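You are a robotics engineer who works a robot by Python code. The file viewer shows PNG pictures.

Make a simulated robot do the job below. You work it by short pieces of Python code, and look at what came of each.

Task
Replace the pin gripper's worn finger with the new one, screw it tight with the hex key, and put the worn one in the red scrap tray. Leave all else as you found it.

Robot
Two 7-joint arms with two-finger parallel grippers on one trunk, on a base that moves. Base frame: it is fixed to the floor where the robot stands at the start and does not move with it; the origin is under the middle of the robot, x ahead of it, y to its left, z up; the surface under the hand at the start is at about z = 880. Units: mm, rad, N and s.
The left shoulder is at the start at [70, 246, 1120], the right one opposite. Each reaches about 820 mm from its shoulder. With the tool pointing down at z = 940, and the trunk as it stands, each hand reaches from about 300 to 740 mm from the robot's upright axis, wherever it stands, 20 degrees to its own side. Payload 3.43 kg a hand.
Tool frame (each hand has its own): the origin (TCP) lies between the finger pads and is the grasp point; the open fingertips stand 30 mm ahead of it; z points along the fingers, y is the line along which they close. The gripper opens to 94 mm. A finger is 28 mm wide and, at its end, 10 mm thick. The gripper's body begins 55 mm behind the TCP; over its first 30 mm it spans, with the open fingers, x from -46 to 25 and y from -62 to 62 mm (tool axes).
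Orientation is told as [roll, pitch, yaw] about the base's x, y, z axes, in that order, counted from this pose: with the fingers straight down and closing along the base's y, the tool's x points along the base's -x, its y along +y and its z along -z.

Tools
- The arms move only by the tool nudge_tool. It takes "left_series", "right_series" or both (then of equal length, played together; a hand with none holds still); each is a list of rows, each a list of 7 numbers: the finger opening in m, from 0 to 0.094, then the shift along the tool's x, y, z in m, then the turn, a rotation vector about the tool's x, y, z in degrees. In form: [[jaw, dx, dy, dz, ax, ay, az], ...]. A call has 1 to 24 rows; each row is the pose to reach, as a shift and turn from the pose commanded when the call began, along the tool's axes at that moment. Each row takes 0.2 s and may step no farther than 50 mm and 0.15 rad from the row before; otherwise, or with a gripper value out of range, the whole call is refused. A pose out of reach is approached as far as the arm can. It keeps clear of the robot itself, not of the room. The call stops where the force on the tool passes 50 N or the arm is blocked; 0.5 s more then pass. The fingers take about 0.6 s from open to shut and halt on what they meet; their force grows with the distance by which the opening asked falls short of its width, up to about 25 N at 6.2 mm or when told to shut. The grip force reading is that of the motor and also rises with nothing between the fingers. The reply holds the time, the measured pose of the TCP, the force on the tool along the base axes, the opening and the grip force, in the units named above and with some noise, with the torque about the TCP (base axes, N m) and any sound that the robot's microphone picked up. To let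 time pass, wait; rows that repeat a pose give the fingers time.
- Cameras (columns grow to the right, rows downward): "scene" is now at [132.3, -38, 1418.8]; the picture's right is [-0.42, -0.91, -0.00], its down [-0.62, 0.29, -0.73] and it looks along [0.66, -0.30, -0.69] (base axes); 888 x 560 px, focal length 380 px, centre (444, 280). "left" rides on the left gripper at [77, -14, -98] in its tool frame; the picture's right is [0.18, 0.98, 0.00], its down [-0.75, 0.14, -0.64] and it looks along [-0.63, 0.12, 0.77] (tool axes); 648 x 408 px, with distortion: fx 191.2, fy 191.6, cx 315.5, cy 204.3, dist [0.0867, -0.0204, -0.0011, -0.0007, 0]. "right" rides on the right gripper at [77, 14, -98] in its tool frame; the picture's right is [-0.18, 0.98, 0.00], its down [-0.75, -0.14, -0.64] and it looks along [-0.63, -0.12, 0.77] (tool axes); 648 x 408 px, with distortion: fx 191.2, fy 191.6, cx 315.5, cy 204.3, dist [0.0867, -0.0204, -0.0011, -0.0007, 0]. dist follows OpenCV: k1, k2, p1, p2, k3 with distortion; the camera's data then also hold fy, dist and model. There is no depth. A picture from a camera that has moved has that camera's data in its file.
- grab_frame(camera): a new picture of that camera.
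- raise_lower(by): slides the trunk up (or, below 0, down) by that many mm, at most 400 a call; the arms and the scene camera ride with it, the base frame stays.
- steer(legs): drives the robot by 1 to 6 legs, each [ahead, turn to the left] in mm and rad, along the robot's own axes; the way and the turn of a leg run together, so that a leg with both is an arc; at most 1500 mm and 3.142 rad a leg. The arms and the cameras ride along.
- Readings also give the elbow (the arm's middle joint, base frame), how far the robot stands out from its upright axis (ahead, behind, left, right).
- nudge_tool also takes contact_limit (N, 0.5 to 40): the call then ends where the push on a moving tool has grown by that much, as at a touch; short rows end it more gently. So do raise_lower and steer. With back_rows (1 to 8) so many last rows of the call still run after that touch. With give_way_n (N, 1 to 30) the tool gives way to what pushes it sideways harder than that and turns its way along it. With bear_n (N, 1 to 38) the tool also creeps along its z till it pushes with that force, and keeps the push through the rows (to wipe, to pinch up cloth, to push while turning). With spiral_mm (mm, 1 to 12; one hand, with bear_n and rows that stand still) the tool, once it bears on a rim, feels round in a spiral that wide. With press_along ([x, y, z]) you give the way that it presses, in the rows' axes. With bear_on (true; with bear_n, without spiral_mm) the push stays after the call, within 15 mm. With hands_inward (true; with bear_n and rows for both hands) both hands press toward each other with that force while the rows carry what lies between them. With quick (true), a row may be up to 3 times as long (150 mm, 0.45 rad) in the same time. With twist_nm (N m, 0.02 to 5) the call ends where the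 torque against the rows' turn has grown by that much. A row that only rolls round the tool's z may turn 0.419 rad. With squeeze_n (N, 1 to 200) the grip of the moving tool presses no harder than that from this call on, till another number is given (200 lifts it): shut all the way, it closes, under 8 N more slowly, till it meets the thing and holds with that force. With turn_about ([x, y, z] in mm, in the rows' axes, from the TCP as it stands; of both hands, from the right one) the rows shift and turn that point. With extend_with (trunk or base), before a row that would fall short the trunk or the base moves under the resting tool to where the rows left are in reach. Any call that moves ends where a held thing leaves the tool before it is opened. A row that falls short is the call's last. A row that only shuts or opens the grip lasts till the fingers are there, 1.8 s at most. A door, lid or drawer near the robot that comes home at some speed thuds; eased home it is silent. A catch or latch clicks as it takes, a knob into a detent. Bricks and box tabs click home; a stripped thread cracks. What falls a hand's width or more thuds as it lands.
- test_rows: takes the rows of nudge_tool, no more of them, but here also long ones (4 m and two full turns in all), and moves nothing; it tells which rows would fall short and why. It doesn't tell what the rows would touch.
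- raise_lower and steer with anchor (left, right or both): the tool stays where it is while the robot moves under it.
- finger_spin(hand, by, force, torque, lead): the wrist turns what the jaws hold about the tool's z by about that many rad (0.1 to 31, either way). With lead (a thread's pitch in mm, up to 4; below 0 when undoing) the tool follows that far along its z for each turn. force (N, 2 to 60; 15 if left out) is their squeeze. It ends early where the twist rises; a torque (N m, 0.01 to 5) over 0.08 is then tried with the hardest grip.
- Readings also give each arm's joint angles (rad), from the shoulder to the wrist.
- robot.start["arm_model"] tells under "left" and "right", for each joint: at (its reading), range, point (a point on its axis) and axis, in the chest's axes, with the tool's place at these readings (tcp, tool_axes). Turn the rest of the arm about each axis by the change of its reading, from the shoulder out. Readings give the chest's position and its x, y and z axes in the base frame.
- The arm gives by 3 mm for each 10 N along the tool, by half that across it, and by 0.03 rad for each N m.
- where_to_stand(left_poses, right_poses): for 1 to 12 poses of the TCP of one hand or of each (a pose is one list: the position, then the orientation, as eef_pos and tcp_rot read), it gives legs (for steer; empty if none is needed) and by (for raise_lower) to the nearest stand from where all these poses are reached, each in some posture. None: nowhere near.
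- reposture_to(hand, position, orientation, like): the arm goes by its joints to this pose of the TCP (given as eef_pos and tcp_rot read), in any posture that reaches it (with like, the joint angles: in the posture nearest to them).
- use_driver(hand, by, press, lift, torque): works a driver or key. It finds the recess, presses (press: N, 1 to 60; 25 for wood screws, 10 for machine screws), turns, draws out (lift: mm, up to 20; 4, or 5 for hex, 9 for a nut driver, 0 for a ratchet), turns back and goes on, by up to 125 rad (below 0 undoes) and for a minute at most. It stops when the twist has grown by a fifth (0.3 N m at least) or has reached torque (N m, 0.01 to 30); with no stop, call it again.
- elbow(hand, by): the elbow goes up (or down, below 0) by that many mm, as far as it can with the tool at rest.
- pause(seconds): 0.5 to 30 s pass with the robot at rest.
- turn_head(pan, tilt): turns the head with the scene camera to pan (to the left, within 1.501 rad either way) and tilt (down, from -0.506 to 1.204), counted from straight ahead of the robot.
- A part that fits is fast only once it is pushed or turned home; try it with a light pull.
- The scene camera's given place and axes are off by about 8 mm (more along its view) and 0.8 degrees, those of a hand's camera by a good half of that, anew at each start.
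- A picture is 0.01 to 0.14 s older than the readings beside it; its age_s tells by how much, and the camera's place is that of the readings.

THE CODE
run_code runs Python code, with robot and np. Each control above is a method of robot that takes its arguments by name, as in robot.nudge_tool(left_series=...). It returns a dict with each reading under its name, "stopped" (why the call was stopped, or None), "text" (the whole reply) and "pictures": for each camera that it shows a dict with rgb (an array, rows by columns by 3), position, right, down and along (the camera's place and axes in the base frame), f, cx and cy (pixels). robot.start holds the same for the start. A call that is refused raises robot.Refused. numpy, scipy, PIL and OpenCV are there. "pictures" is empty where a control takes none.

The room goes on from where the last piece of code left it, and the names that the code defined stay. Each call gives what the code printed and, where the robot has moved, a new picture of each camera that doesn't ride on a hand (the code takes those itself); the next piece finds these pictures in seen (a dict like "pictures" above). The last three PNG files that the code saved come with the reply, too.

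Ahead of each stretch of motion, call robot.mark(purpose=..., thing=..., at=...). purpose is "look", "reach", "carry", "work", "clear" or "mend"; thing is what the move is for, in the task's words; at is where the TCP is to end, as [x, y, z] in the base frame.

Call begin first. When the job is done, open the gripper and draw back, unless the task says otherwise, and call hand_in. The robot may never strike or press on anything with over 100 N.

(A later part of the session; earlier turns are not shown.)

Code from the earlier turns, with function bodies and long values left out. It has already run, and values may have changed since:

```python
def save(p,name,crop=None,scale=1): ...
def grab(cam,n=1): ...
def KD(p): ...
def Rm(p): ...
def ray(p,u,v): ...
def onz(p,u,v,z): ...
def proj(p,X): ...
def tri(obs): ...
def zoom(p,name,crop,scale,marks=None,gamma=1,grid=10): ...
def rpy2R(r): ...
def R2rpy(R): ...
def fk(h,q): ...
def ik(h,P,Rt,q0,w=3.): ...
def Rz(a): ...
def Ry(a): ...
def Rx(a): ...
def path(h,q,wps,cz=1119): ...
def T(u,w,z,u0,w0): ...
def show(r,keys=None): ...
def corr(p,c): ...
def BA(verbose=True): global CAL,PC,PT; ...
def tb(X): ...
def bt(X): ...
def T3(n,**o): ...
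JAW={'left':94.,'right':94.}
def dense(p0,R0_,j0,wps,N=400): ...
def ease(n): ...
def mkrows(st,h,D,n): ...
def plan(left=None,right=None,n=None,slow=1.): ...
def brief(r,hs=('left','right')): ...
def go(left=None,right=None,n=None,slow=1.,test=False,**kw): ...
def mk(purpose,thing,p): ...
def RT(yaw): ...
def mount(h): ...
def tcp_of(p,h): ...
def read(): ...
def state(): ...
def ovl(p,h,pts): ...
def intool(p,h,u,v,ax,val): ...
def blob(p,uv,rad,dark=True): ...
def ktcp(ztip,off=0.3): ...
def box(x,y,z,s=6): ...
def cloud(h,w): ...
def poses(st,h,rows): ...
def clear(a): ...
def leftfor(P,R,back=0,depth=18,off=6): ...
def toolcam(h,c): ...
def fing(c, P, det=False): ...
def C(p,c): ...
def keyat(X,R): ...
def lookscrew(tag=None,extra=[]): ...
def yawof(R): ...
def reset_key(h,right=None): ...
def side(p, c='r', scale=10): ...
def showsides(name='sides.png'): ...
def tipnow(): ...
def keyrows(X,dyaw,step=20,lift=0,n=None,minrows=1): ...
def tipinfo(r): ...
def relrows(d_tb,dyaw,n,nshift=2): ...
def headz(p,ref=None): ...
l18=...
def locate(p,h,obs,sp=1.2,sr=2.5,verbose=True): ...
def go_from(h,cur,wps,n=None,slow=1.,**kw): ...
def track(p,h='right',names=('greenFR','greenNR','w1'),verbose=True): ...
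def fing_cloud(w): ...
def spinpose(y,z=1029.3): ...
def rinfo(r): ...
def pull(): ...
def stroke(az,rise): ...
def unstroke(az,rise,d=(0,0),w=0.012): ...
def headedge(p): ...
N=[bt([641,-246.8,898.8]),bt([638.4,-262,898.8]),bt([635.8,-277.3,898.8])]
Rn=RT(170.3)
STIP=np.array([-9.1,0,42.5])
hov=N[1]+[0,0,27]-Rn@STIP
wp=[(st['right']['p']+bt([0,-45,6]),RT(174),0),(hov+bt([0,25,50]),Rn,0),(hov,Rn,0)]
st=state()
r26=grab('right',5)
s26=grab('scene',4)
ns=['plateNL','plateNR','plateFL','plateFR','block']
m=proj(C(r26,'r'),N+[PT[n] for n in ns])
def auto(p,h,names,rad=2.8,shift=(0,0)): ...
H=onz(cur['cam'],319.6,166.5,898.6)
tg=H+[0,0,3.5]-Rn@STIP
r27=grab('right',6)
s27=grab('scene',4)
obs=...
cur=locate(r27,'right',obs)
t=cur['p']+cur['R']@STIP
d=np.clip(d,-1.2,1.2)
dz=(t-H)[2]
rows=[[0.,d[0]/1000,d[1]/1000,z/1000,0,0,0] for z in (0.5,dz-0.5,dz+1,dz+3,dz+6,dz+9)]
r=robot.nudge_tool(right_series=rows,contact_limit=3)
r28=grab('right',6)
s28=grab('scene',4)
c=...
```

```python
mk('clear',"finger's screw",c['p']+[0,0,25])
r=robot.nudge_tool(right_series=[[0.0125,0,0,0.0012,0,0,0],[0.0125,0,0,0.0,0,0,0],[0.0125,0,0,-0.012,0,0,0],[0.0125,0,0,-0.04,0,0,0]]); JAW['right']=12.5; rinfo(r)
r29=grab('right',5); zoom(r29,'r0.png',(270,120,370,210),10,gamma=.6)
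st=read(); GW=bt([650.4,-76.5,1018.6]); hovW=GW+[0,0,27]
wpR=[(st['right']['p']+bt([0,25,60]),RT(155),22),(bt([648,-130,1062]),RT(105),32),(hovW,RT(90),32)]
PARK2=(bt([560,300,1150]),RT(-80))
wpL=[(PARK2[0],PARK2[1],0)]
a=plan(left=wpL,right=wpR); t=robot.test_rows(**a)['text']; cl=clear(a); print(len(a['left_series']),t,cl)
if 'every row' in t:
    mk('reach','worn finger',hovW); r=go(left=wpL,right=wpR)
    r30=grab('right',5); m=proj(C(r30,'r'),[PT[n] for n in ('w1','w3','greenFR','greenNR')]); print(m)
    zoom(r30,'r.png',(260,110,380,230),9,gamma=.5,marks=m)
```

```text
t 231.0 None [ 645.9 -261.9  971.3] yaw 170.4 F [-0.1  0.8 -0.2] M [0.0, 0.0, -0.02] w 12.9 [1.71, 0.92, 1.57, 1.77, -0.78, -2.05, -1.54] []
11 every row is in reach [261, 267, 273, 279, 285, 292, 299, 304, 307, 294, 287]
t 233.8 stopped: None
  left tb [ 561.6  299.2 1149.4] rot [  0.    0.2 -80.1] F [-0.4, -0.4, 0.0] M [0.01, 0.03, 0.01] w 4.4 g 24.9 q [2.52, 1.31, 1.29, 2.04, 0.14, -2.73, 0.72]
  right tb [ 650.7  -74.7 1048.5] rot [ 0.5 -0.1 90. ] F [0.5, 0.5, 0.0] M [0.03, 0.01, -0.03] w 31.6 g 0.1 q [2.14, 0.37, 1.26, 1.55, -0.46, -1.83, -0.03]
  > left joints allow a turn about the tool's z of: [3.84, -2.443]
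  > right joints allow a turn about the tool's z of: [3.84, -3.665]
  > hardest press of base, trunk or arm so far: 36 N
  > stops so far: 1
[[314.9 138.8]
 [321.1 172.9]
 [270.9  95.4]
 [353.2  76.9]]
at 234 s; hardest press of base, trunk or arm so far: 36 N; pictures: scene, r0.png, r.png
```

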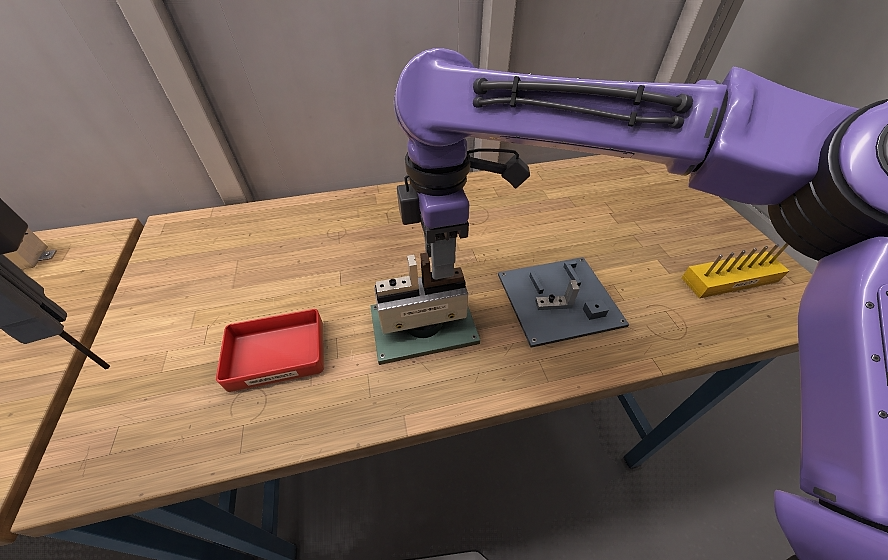

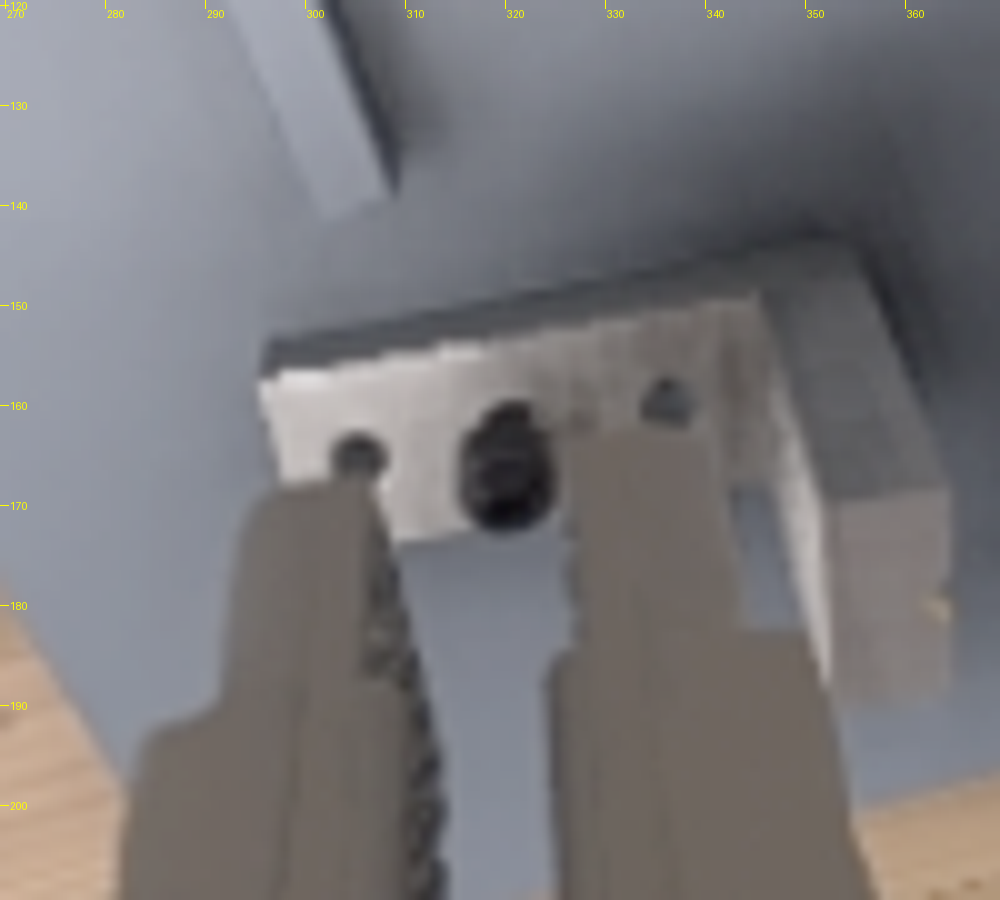

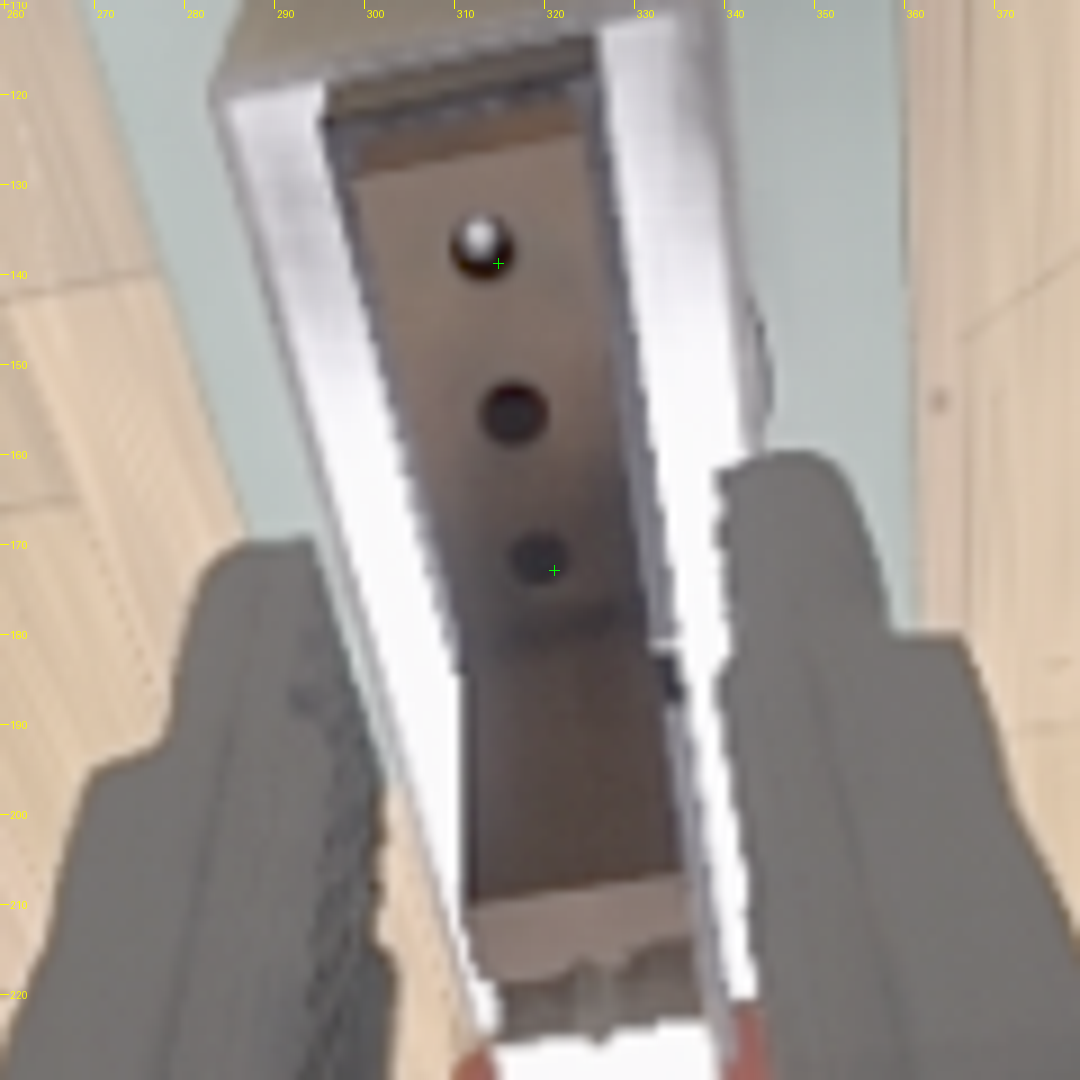

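```python
PT['w2']=(PT['w1']+PT['w3'])/2
cur=locate(r30,'right',[('w1',(313.2,136.9)),('w2',(316.5,155.3)),('w3',(319.3,171.6))]+auto(r30,'right',['greenFR','greenNR'],2.8,(-1,-1)))
mk('reach','worn finger',GW)
r=go_from('right',cur,[(GW+[0,0,10],RT(90),30),(GW,RT(90),28)],n=4)
r31=grab('right',5); m=proj(C(r31,'r'),[PT[n] for n in ('w1','w2','w3','greenFR','greenNR')]); print(m)
zoom(r31,'r.png',(260,120,380,240),9,gamma=.5,marks=m)
```

```text
locate [650.51, -74.37, 1049.14] [0.4, 0.11, 90.03] res [-0.12, 0.25, 0.05, 0.22, 0.3, 0.0, 0.32, -0.52, -0.48, -0.03]
t 235.0 stopped: None
  right tb [ 650.7  -77.8 1017.3] rot [-0.2 -0.2 90.2] F [0.8, 0.5, 0.2] M [-0.03, -0.01, 0.01] w 27.7 g 0.0 q [2.09, 0.39, 1.26, 1.6, -0.55, -1.77, -0.04]
  > right joints allow a turn about the tool's z of: [3.84, -3.665]
  > hardest press of base, trunk or arm so far: 36 N
  > stops so far: 1
[[315.6 159.5]
 [319.4 179. ]
 [322.7 195.9]
 [267.4 103.7]
 [359.4  83.8]]
at 235 s; hardest press of base, trunk or arm so far: 36 N; pictures: scene, r.png
```

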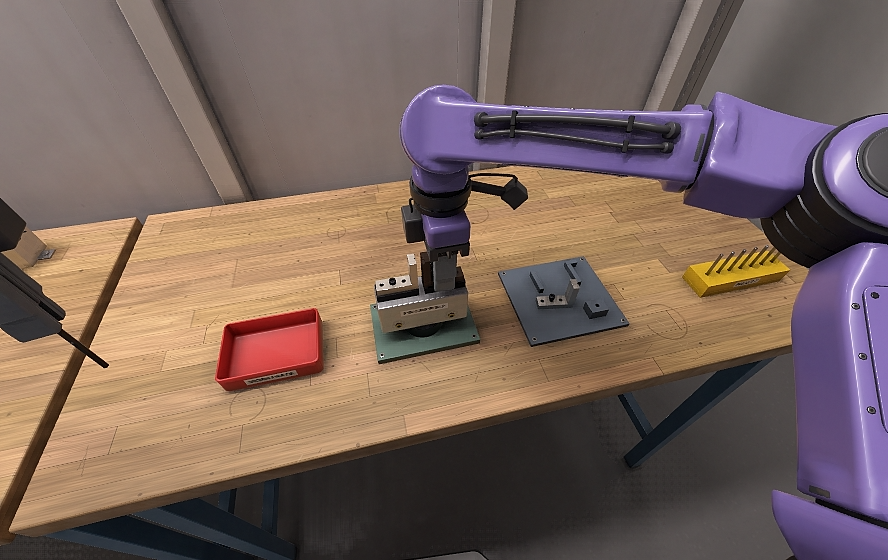

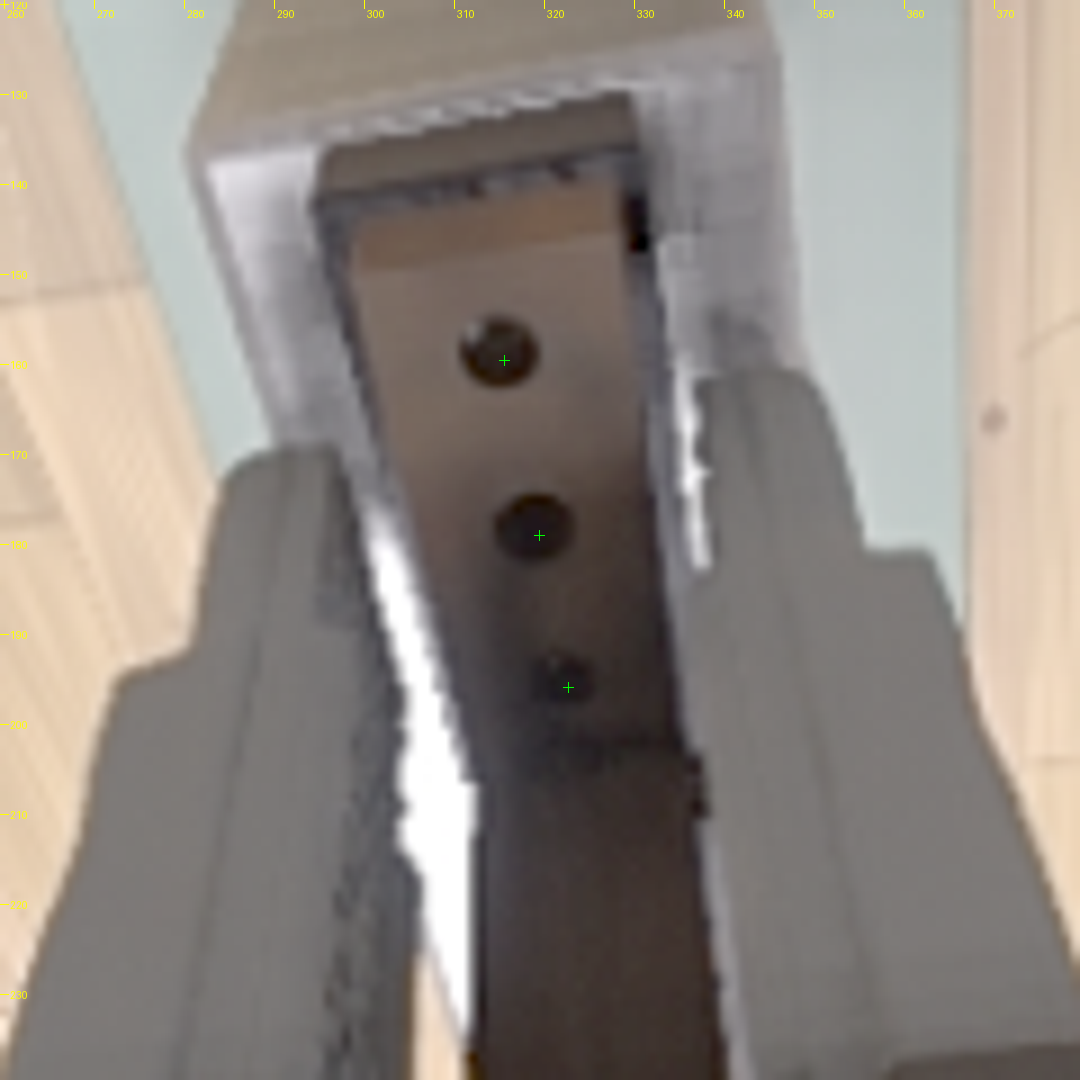

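```python
cur=locate(r31,'right',[('w1',(315.1,158.6)),('w2',(318.9,178.1)),('w3',(322.2,195))]+auto(r31,'right',['greenFR','greenNR'],2.8,(-.5,-.5)))
dz=float(np.clip(cur['p'][2]-1018.8,-1.5,1.5)); print(dz)
r=robot.nudge_tool(right_series=[[0.022,0,0,dz/1000,0,0,0],[0.0,0,0,dz/1000,0,0,0],[0.0,0,0,dz/1000,0,0,0]]); JAW['right']=0; rinfo(r)
r32=grab('right',8); zoom(r32,'r0.png',(260,120,380,240),9,gamma=.5)
if 17<r['right_grip_width']<21.5:
    mk('carry','worn finger',GW+[0,0,14])
    r=robot.nudge_tool(right_series=[[0.0,0,0,-z/1000,0,0,0] for z in (2,5,9,13,16)],contact_limit=10); rinfo(r)
    r33=grab('right',8); zoom(r33,'r.png',(260,120,380,240),9,gamma=.5)
    s33=grab('scene',4); zoom(s33,'s.png',(400,225,490,305),10,gamma=.6)
```

```text
locate [651.17, -77.24, 1017.82] [-0.16, 0.09, 90.13] res [0.02, 0.14, 0.03, 0.15, 0.03, 0.09, 0.29, -0.25, -0.37, -0.22]
-0.9770475001640762
t 236.1 None [ 650.4  -78.3 1017.5] yaw 90.2 F [ 0.7 -0.2  0.1] M [-0.03, 0.01, -0.02] w 19.8 [2.09, 0.39, 1.26, 1.6, -0.55, -1.77, -0.04] ['left_mean force: [-0.15, -0.04, -0.4]', 'right_mean force: [0.49, 0.51, 0.31]']
t 237.6 None [ 651.6  -78.2 1033.2] yaw 90.2 F [ 0.  -0.5 -0.9] M [0.0, 0.01, -0.01] w 19.8 [2.12, 0.39, 1.26, 1.58, -0.5, -1.8, -0.04] []
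at 238 s; hardest press of base, trunk or arm so far: 36 N; pictures: scene, r0.png, r.png, s.png
```

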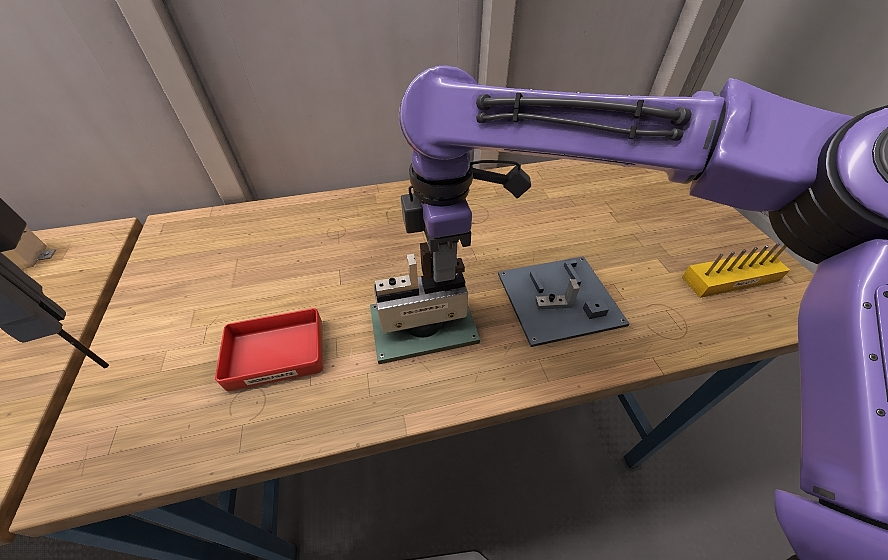

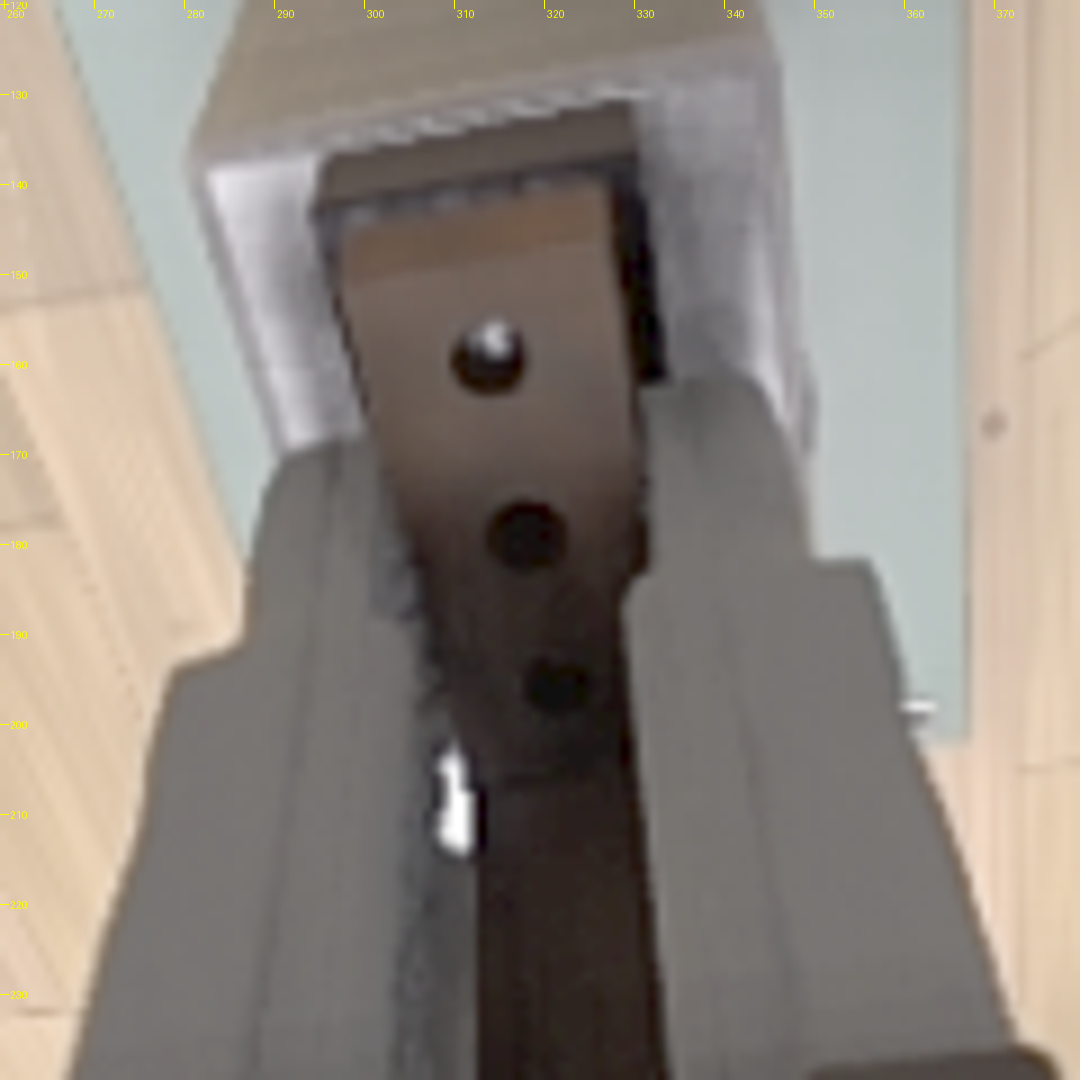

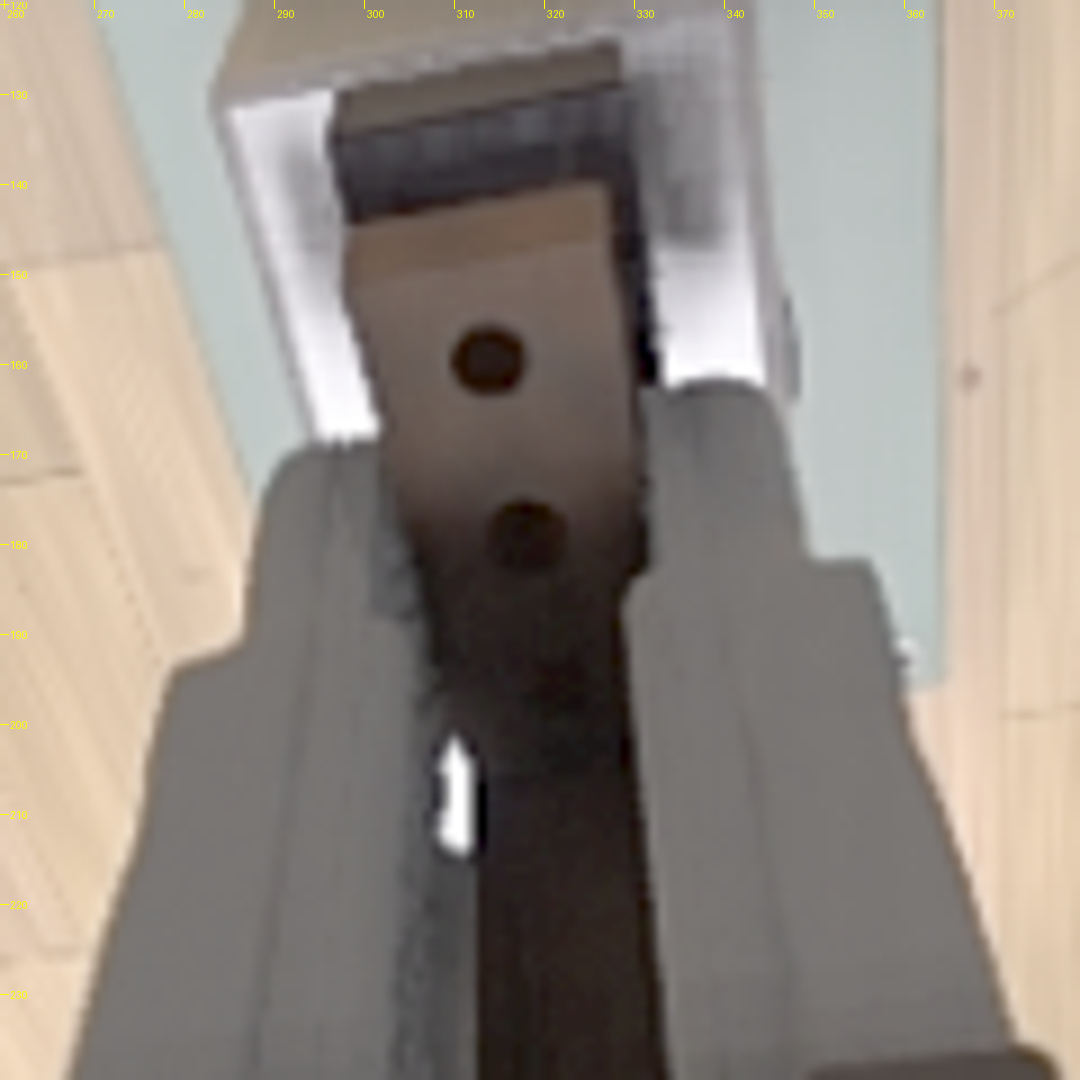

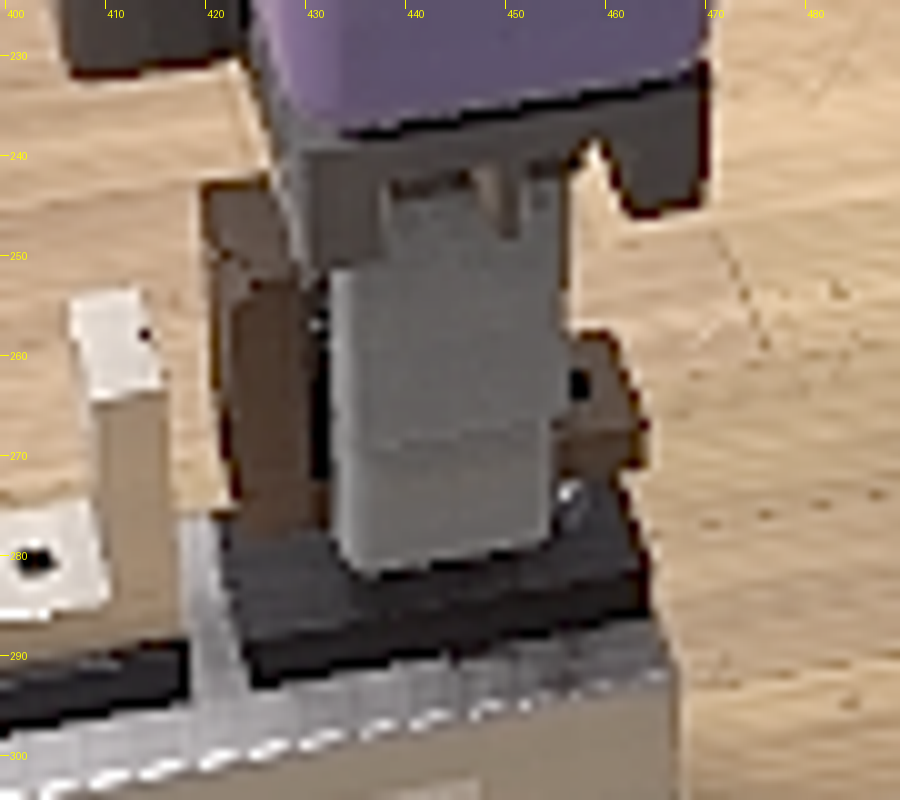

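```python
for nm,uv in dict(a=(608/2,188/2),b=(717/2,235/2)).items(): pass
zoom(l18,'l.png',(290,0,430,130),7,gamma=.8)
zoom(s33,'s.png',(205,295,340,400),8,gamma=.8)
for uv in ((217,379),(323,361),(319,309),(223,325)): print(tb(onz(C(s33,'s'),*uv,908)))
st=read(); TR=bt([650,172,932])
wp=[(st['right']['p']+[0,0,58],RT(92),0),(bt([648,20,1088]),RT(115),0),(bt([650,140,1020]),RT(142),0),(TR,RT(150),0)]
a=plan(right=wp); print(len(a['right_series']),robot.test_rows(**a)['text'],clear(a))
for p_,R_,w_ in poses(st,'right',a['right_series']): print(tb(p_+R_@[0,0,32]),round(yawof(R_)))
```

```text
[611.2 252.7 908. ]
[605.  108.3 908. ]
[702.6 111.8 908. ]
[706.2 257.4 908. ]
11 right hand would fall short: row 11 (row 11: joint 2 at its end (1 is at the shoulder); short by 7.0 mm and 0.017 rad; no clear posture reaches the last pose from here; it does with the base 100.0 mm ahead and 0.0 to the left; it does with the tool turned by [0.157, -0.209, 0.0] rad about the base axes; with extend_with the robot looks for a place from which the rows are in reach) [291, 291, 269, 219, 176, 134, 94, 63, 42, 35, 43]
[ 651.4  -78.7 1025.6] 91
[ 651.3  -77.3 1058.7] 94
[ 650.   -50.3 1058.2] 102
[ 648.5   -6.9 1057.1] 110
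[ 648.1   31.6 1054.6] 118
[ 648.7   70.3 1041.4] 125
[ 649.5  108.  1018.6] 133
[650.  137.4 991.3] 141
[650.  158.3 952.5] 146
[650.  168.5 917.8] 149
[650. 172. 900.] 150
at 238 s; hardest press of base, trunk or arm so far: 36 N; pictures: scene, l.png, s.png
```

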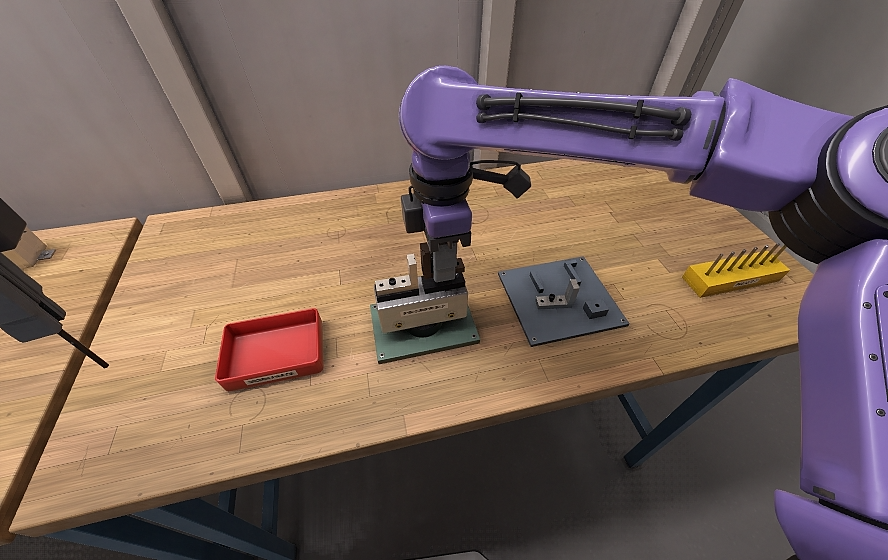

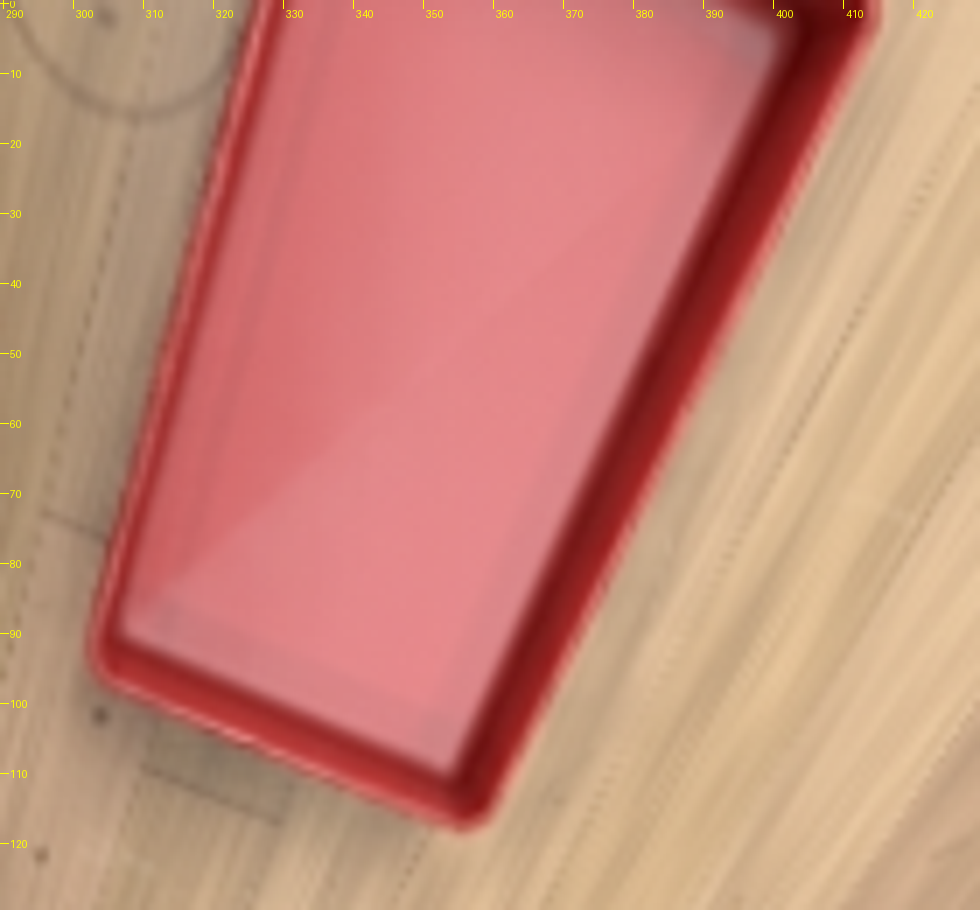

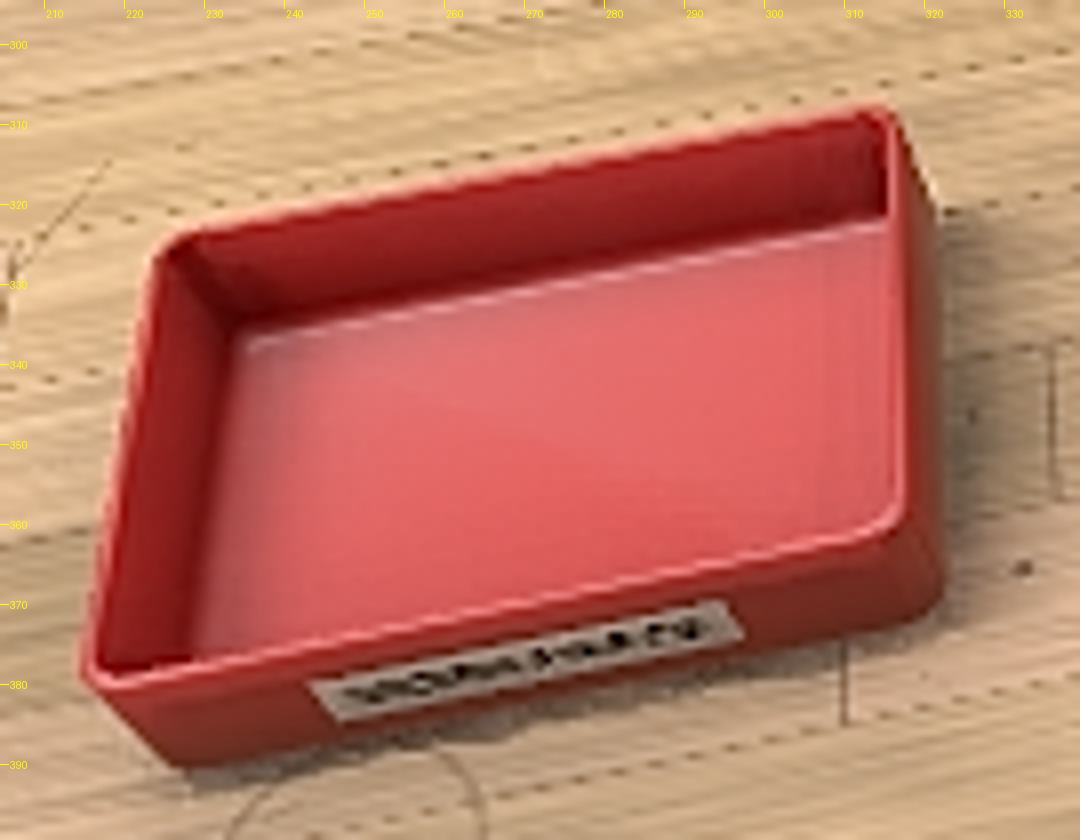

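```python
def mkwp(end,y): return [(st['right']['p']+[0,0,58],RT(92),0),(bt([645,15,1088]),RT(90+(y-90)*.4),0),(end+bt([0,-15,95]),RT(y-12),0),(end,RT(y),0)]
ok=None
for w_,u_,y in ((648,155,175),(648,148,175),(645,155,130),(642,157,100)):
    a=plan(right=mkwp(bt([w_,u_,910]),y)); t=robot.test_rows(**a)['text']; print(w_,u_,y,len(a['right_series']),t[:150],min(clear(a)))
    if 'every row' in t and ok is None: ok=(w_,u_,y)
print(ok)
```

```text
648 155 175 14 every row is in reach 55
648 148 175 14 every row is in reach 62
645 155 130 10 every row is in reach 60
642 157 100 10 every row is in reach 64
(648, 155, 175)
at 238 s; hardest press of base, trunk or arm so far: 36 N; pictures: scene
```

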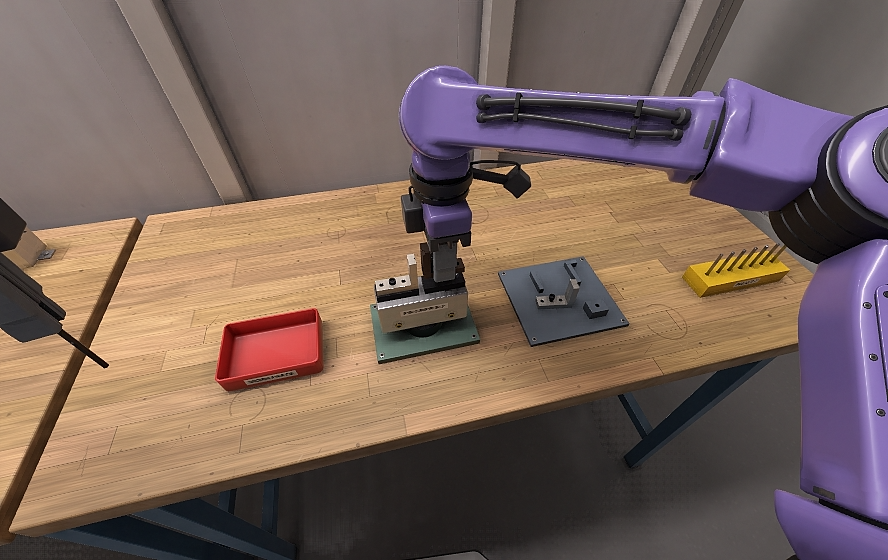

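```python
TR=bt([649,153,927]); mk('carry','worn finger',bt([649,153,915]))
r=go(right=mkwp(TR,170))
if not r['stopped']:
    r=robot.nudge_tool(right_series=[[0.,0,0,z/1000,0,0,0] for z in (4,8,11,14,17,20)],contact_limit=3); rinfo(r)
r34=grab('right',4); save(r34,'r.png',None,2)
```

```text
t 240.6 stopped: None
  right tb [648.4 155.8 929.4] rot [  0.    0.1 170. ] F [-1.0, -0.1, -1.3] M [-0.04, -0.01, 0.02] w 19.8 g 25.1 q [1.69, -0.34, 1.48, 0.94, -0.82, -1.86, -1.23]
  > right joints allow a turn about the tool's z of: [1.92, -1.92]
  > hardest press of base, trunk or arm so far: 36 N
  > stops so far: 1
t 242.3 stopped in row 6 (right hand): the force on the tool changed by as much as was asked; the commanded pose now lies on the row's line, as far along as the tool got [650.8 155.3 914.6] yaw 169.9 F [ 0.6 -0.2 -1.1] M [-0.03, -0.04, -0.01] w 19.8 [1.67, -0.34, 1.46, 0.93, -0.84, -1.83, -1.25] []
at 242 s; hardest press of base, trunk or arm so far: 36 N; pictures: scene, r.png
```

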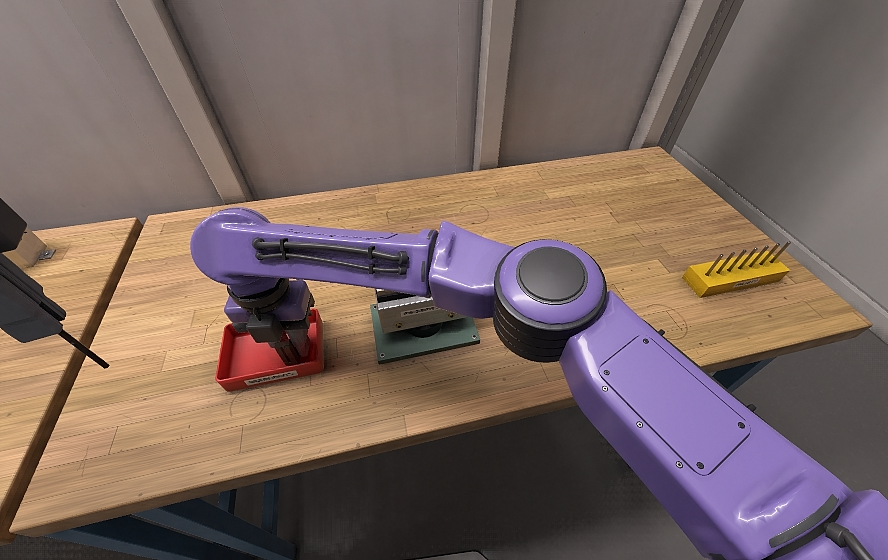

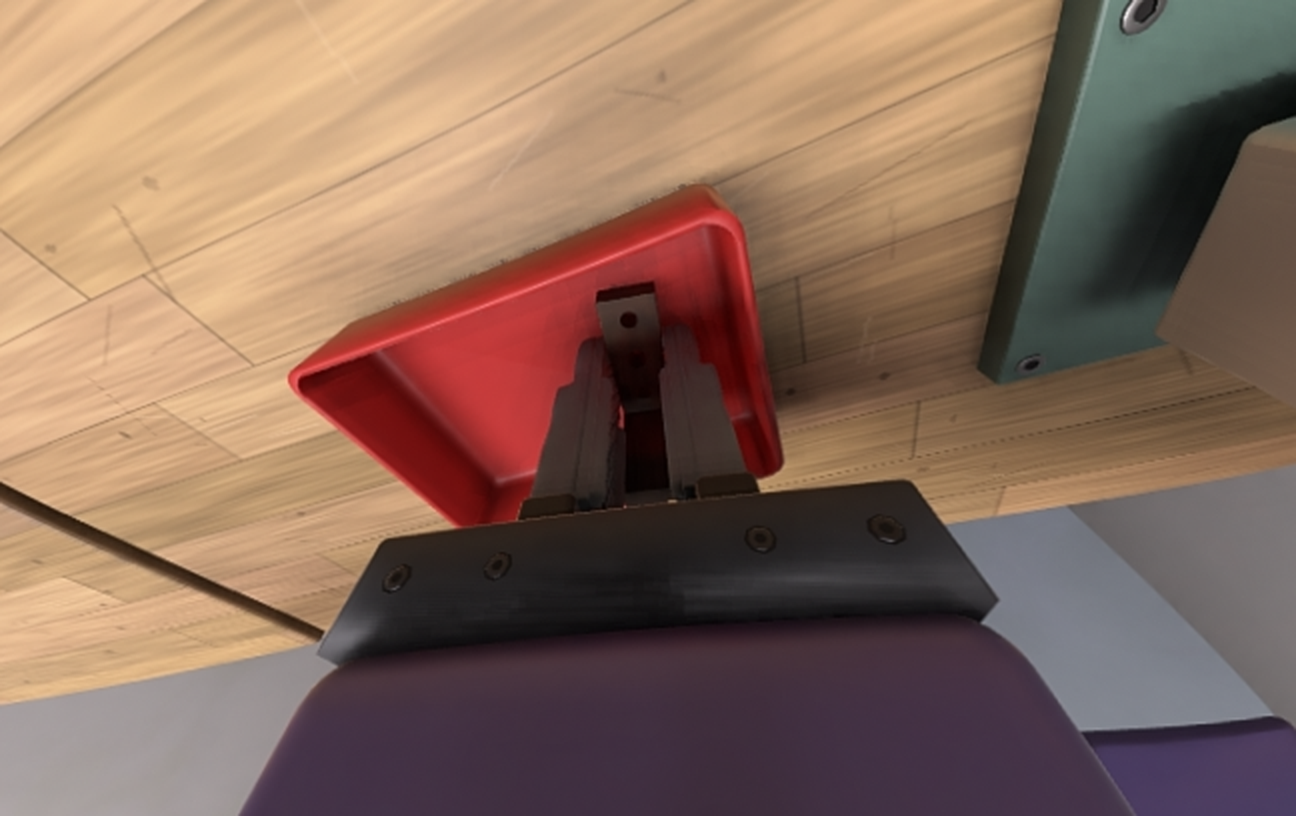

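```python
st=read(); p0=st['right']['p']
mk('clear','worn finger',p0+[0,0,60])
r=robot.nudge_tool(right_series=[[0.031,0,0,0.0005,0,0,0],[0.031,0,0,0,0,0,0],[0.031,0,0,-0.025,0,0,0],[0.031,0,0,-0.062,0,0,0]]); JAW['right']=31; rinfo(r)
st=read()
Rg=RT(260.3); GN=H+Rg@[-7.7,0,-21.9]; hovN=GN+[0,0,52]; print(tb(GN))
wp=[(bt([645,110,1070]),RT(176),31),(bt([640,-20,1095]),RT(197),31),(bt([638,-190,1070]),RT(238),28),(hovN,Rg,25)]
a=plan(right=wp); t=robot.test_rows(**a)['text']; print(len(a['right_series']),t)
for p_,R_,w_ in poses(st,'right',a['right_series']): print(tb(p_+R_@[0,0,30]),round(yawof(R_)))
```

```text
t 244.6 None [648.6 154.  977.6] yaw 169.9 F [-0.2  0.9 -0.3] M [-0.01, 0.01, 0.0] w 30.5 [1.79, -0.34, 1.5, 0.91, -0.7, -1.93, -1.21] []
[ 636.5 -268.9  920.5]
15 every row is in reach
[648.3 148.9 971.7] 171
[ 646.7  133.  1013.3] 173
[ 644.6  103.5 1043.1] 178
[ 642.6   61.5 1055.4] -175
[ 641.    17.4 1062.5] -169
[ 639.9  -25.8 1065. ] -162
[ 639.4  -61.6 1063.7] -154
[ 639.   -94.9 1060.6] -146
[ 638.7 -126.3 1055.8] -139
[ 638.4 -156.4 1049.3] -131
[ 638.1 -185.9 1041.2] -123
[ 637.6 -214.7 1023.3] -115
[ 637.1 -241.2  988.5] -108
[ 636.7 -259.9  958. ] -102
[ 636.5 -268.9  942.5] -100
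at 245 s; hardest press of base, trunk or arm so far: 36 N; pictures: scene
```

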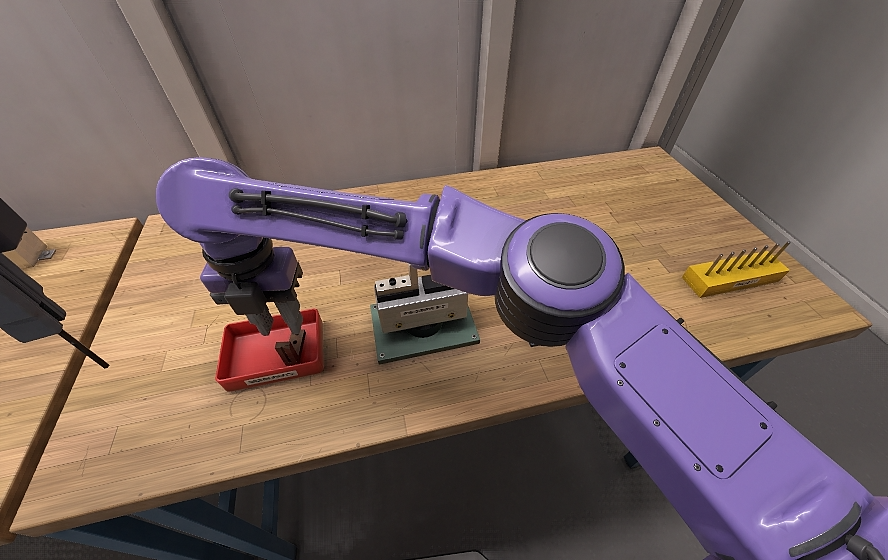

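```python
mk('reach','new finger',hovN); r=go(right=wp)
r35=grab('right',5); q=C(r35,'r'); m=proj(q,[H+Rg@[15.6,0,0],H,H+Rg@[-15.6,0,0]]+[PT[n] for n in ('plateNL','plateFL','plateNR','plateFR','block')]); print(m)
zoom(r35,'r.png',(260,110,380,230),9,gamma=.6,marks=m); save(r35,'r2.png',None,2)
```

```text
t 248.1 stopped: None
  right tb [ 637.  -270.6  968.1] rot [ -0.1   0.3 -99.6] F [0.3, 0.8, 0.5] M [0.0, 0.01, 0.01] w 26.1 g 0.1 q [1.24, 0.88, 2.14, 1.81, -0.74, -2.47, -2.86]
  > right joints allow a turn about the tool's z of: [6.283, -0.349]
  > hardest press of base, trunk or arm so far: 36 N
  > stops so far: 1
[[311.6 129.7]
 [314.9 147.2]
 [317.8 162.6]
 [227.4 108.1]
 [409.6  24.3]
 [299.5 227.8]
 [414.  199.4]
 [307.7 211.8]]
at 248 s; hardest press of base, trunk or arm so far: 36 N; pictures: scene, r.png, r2.png
```

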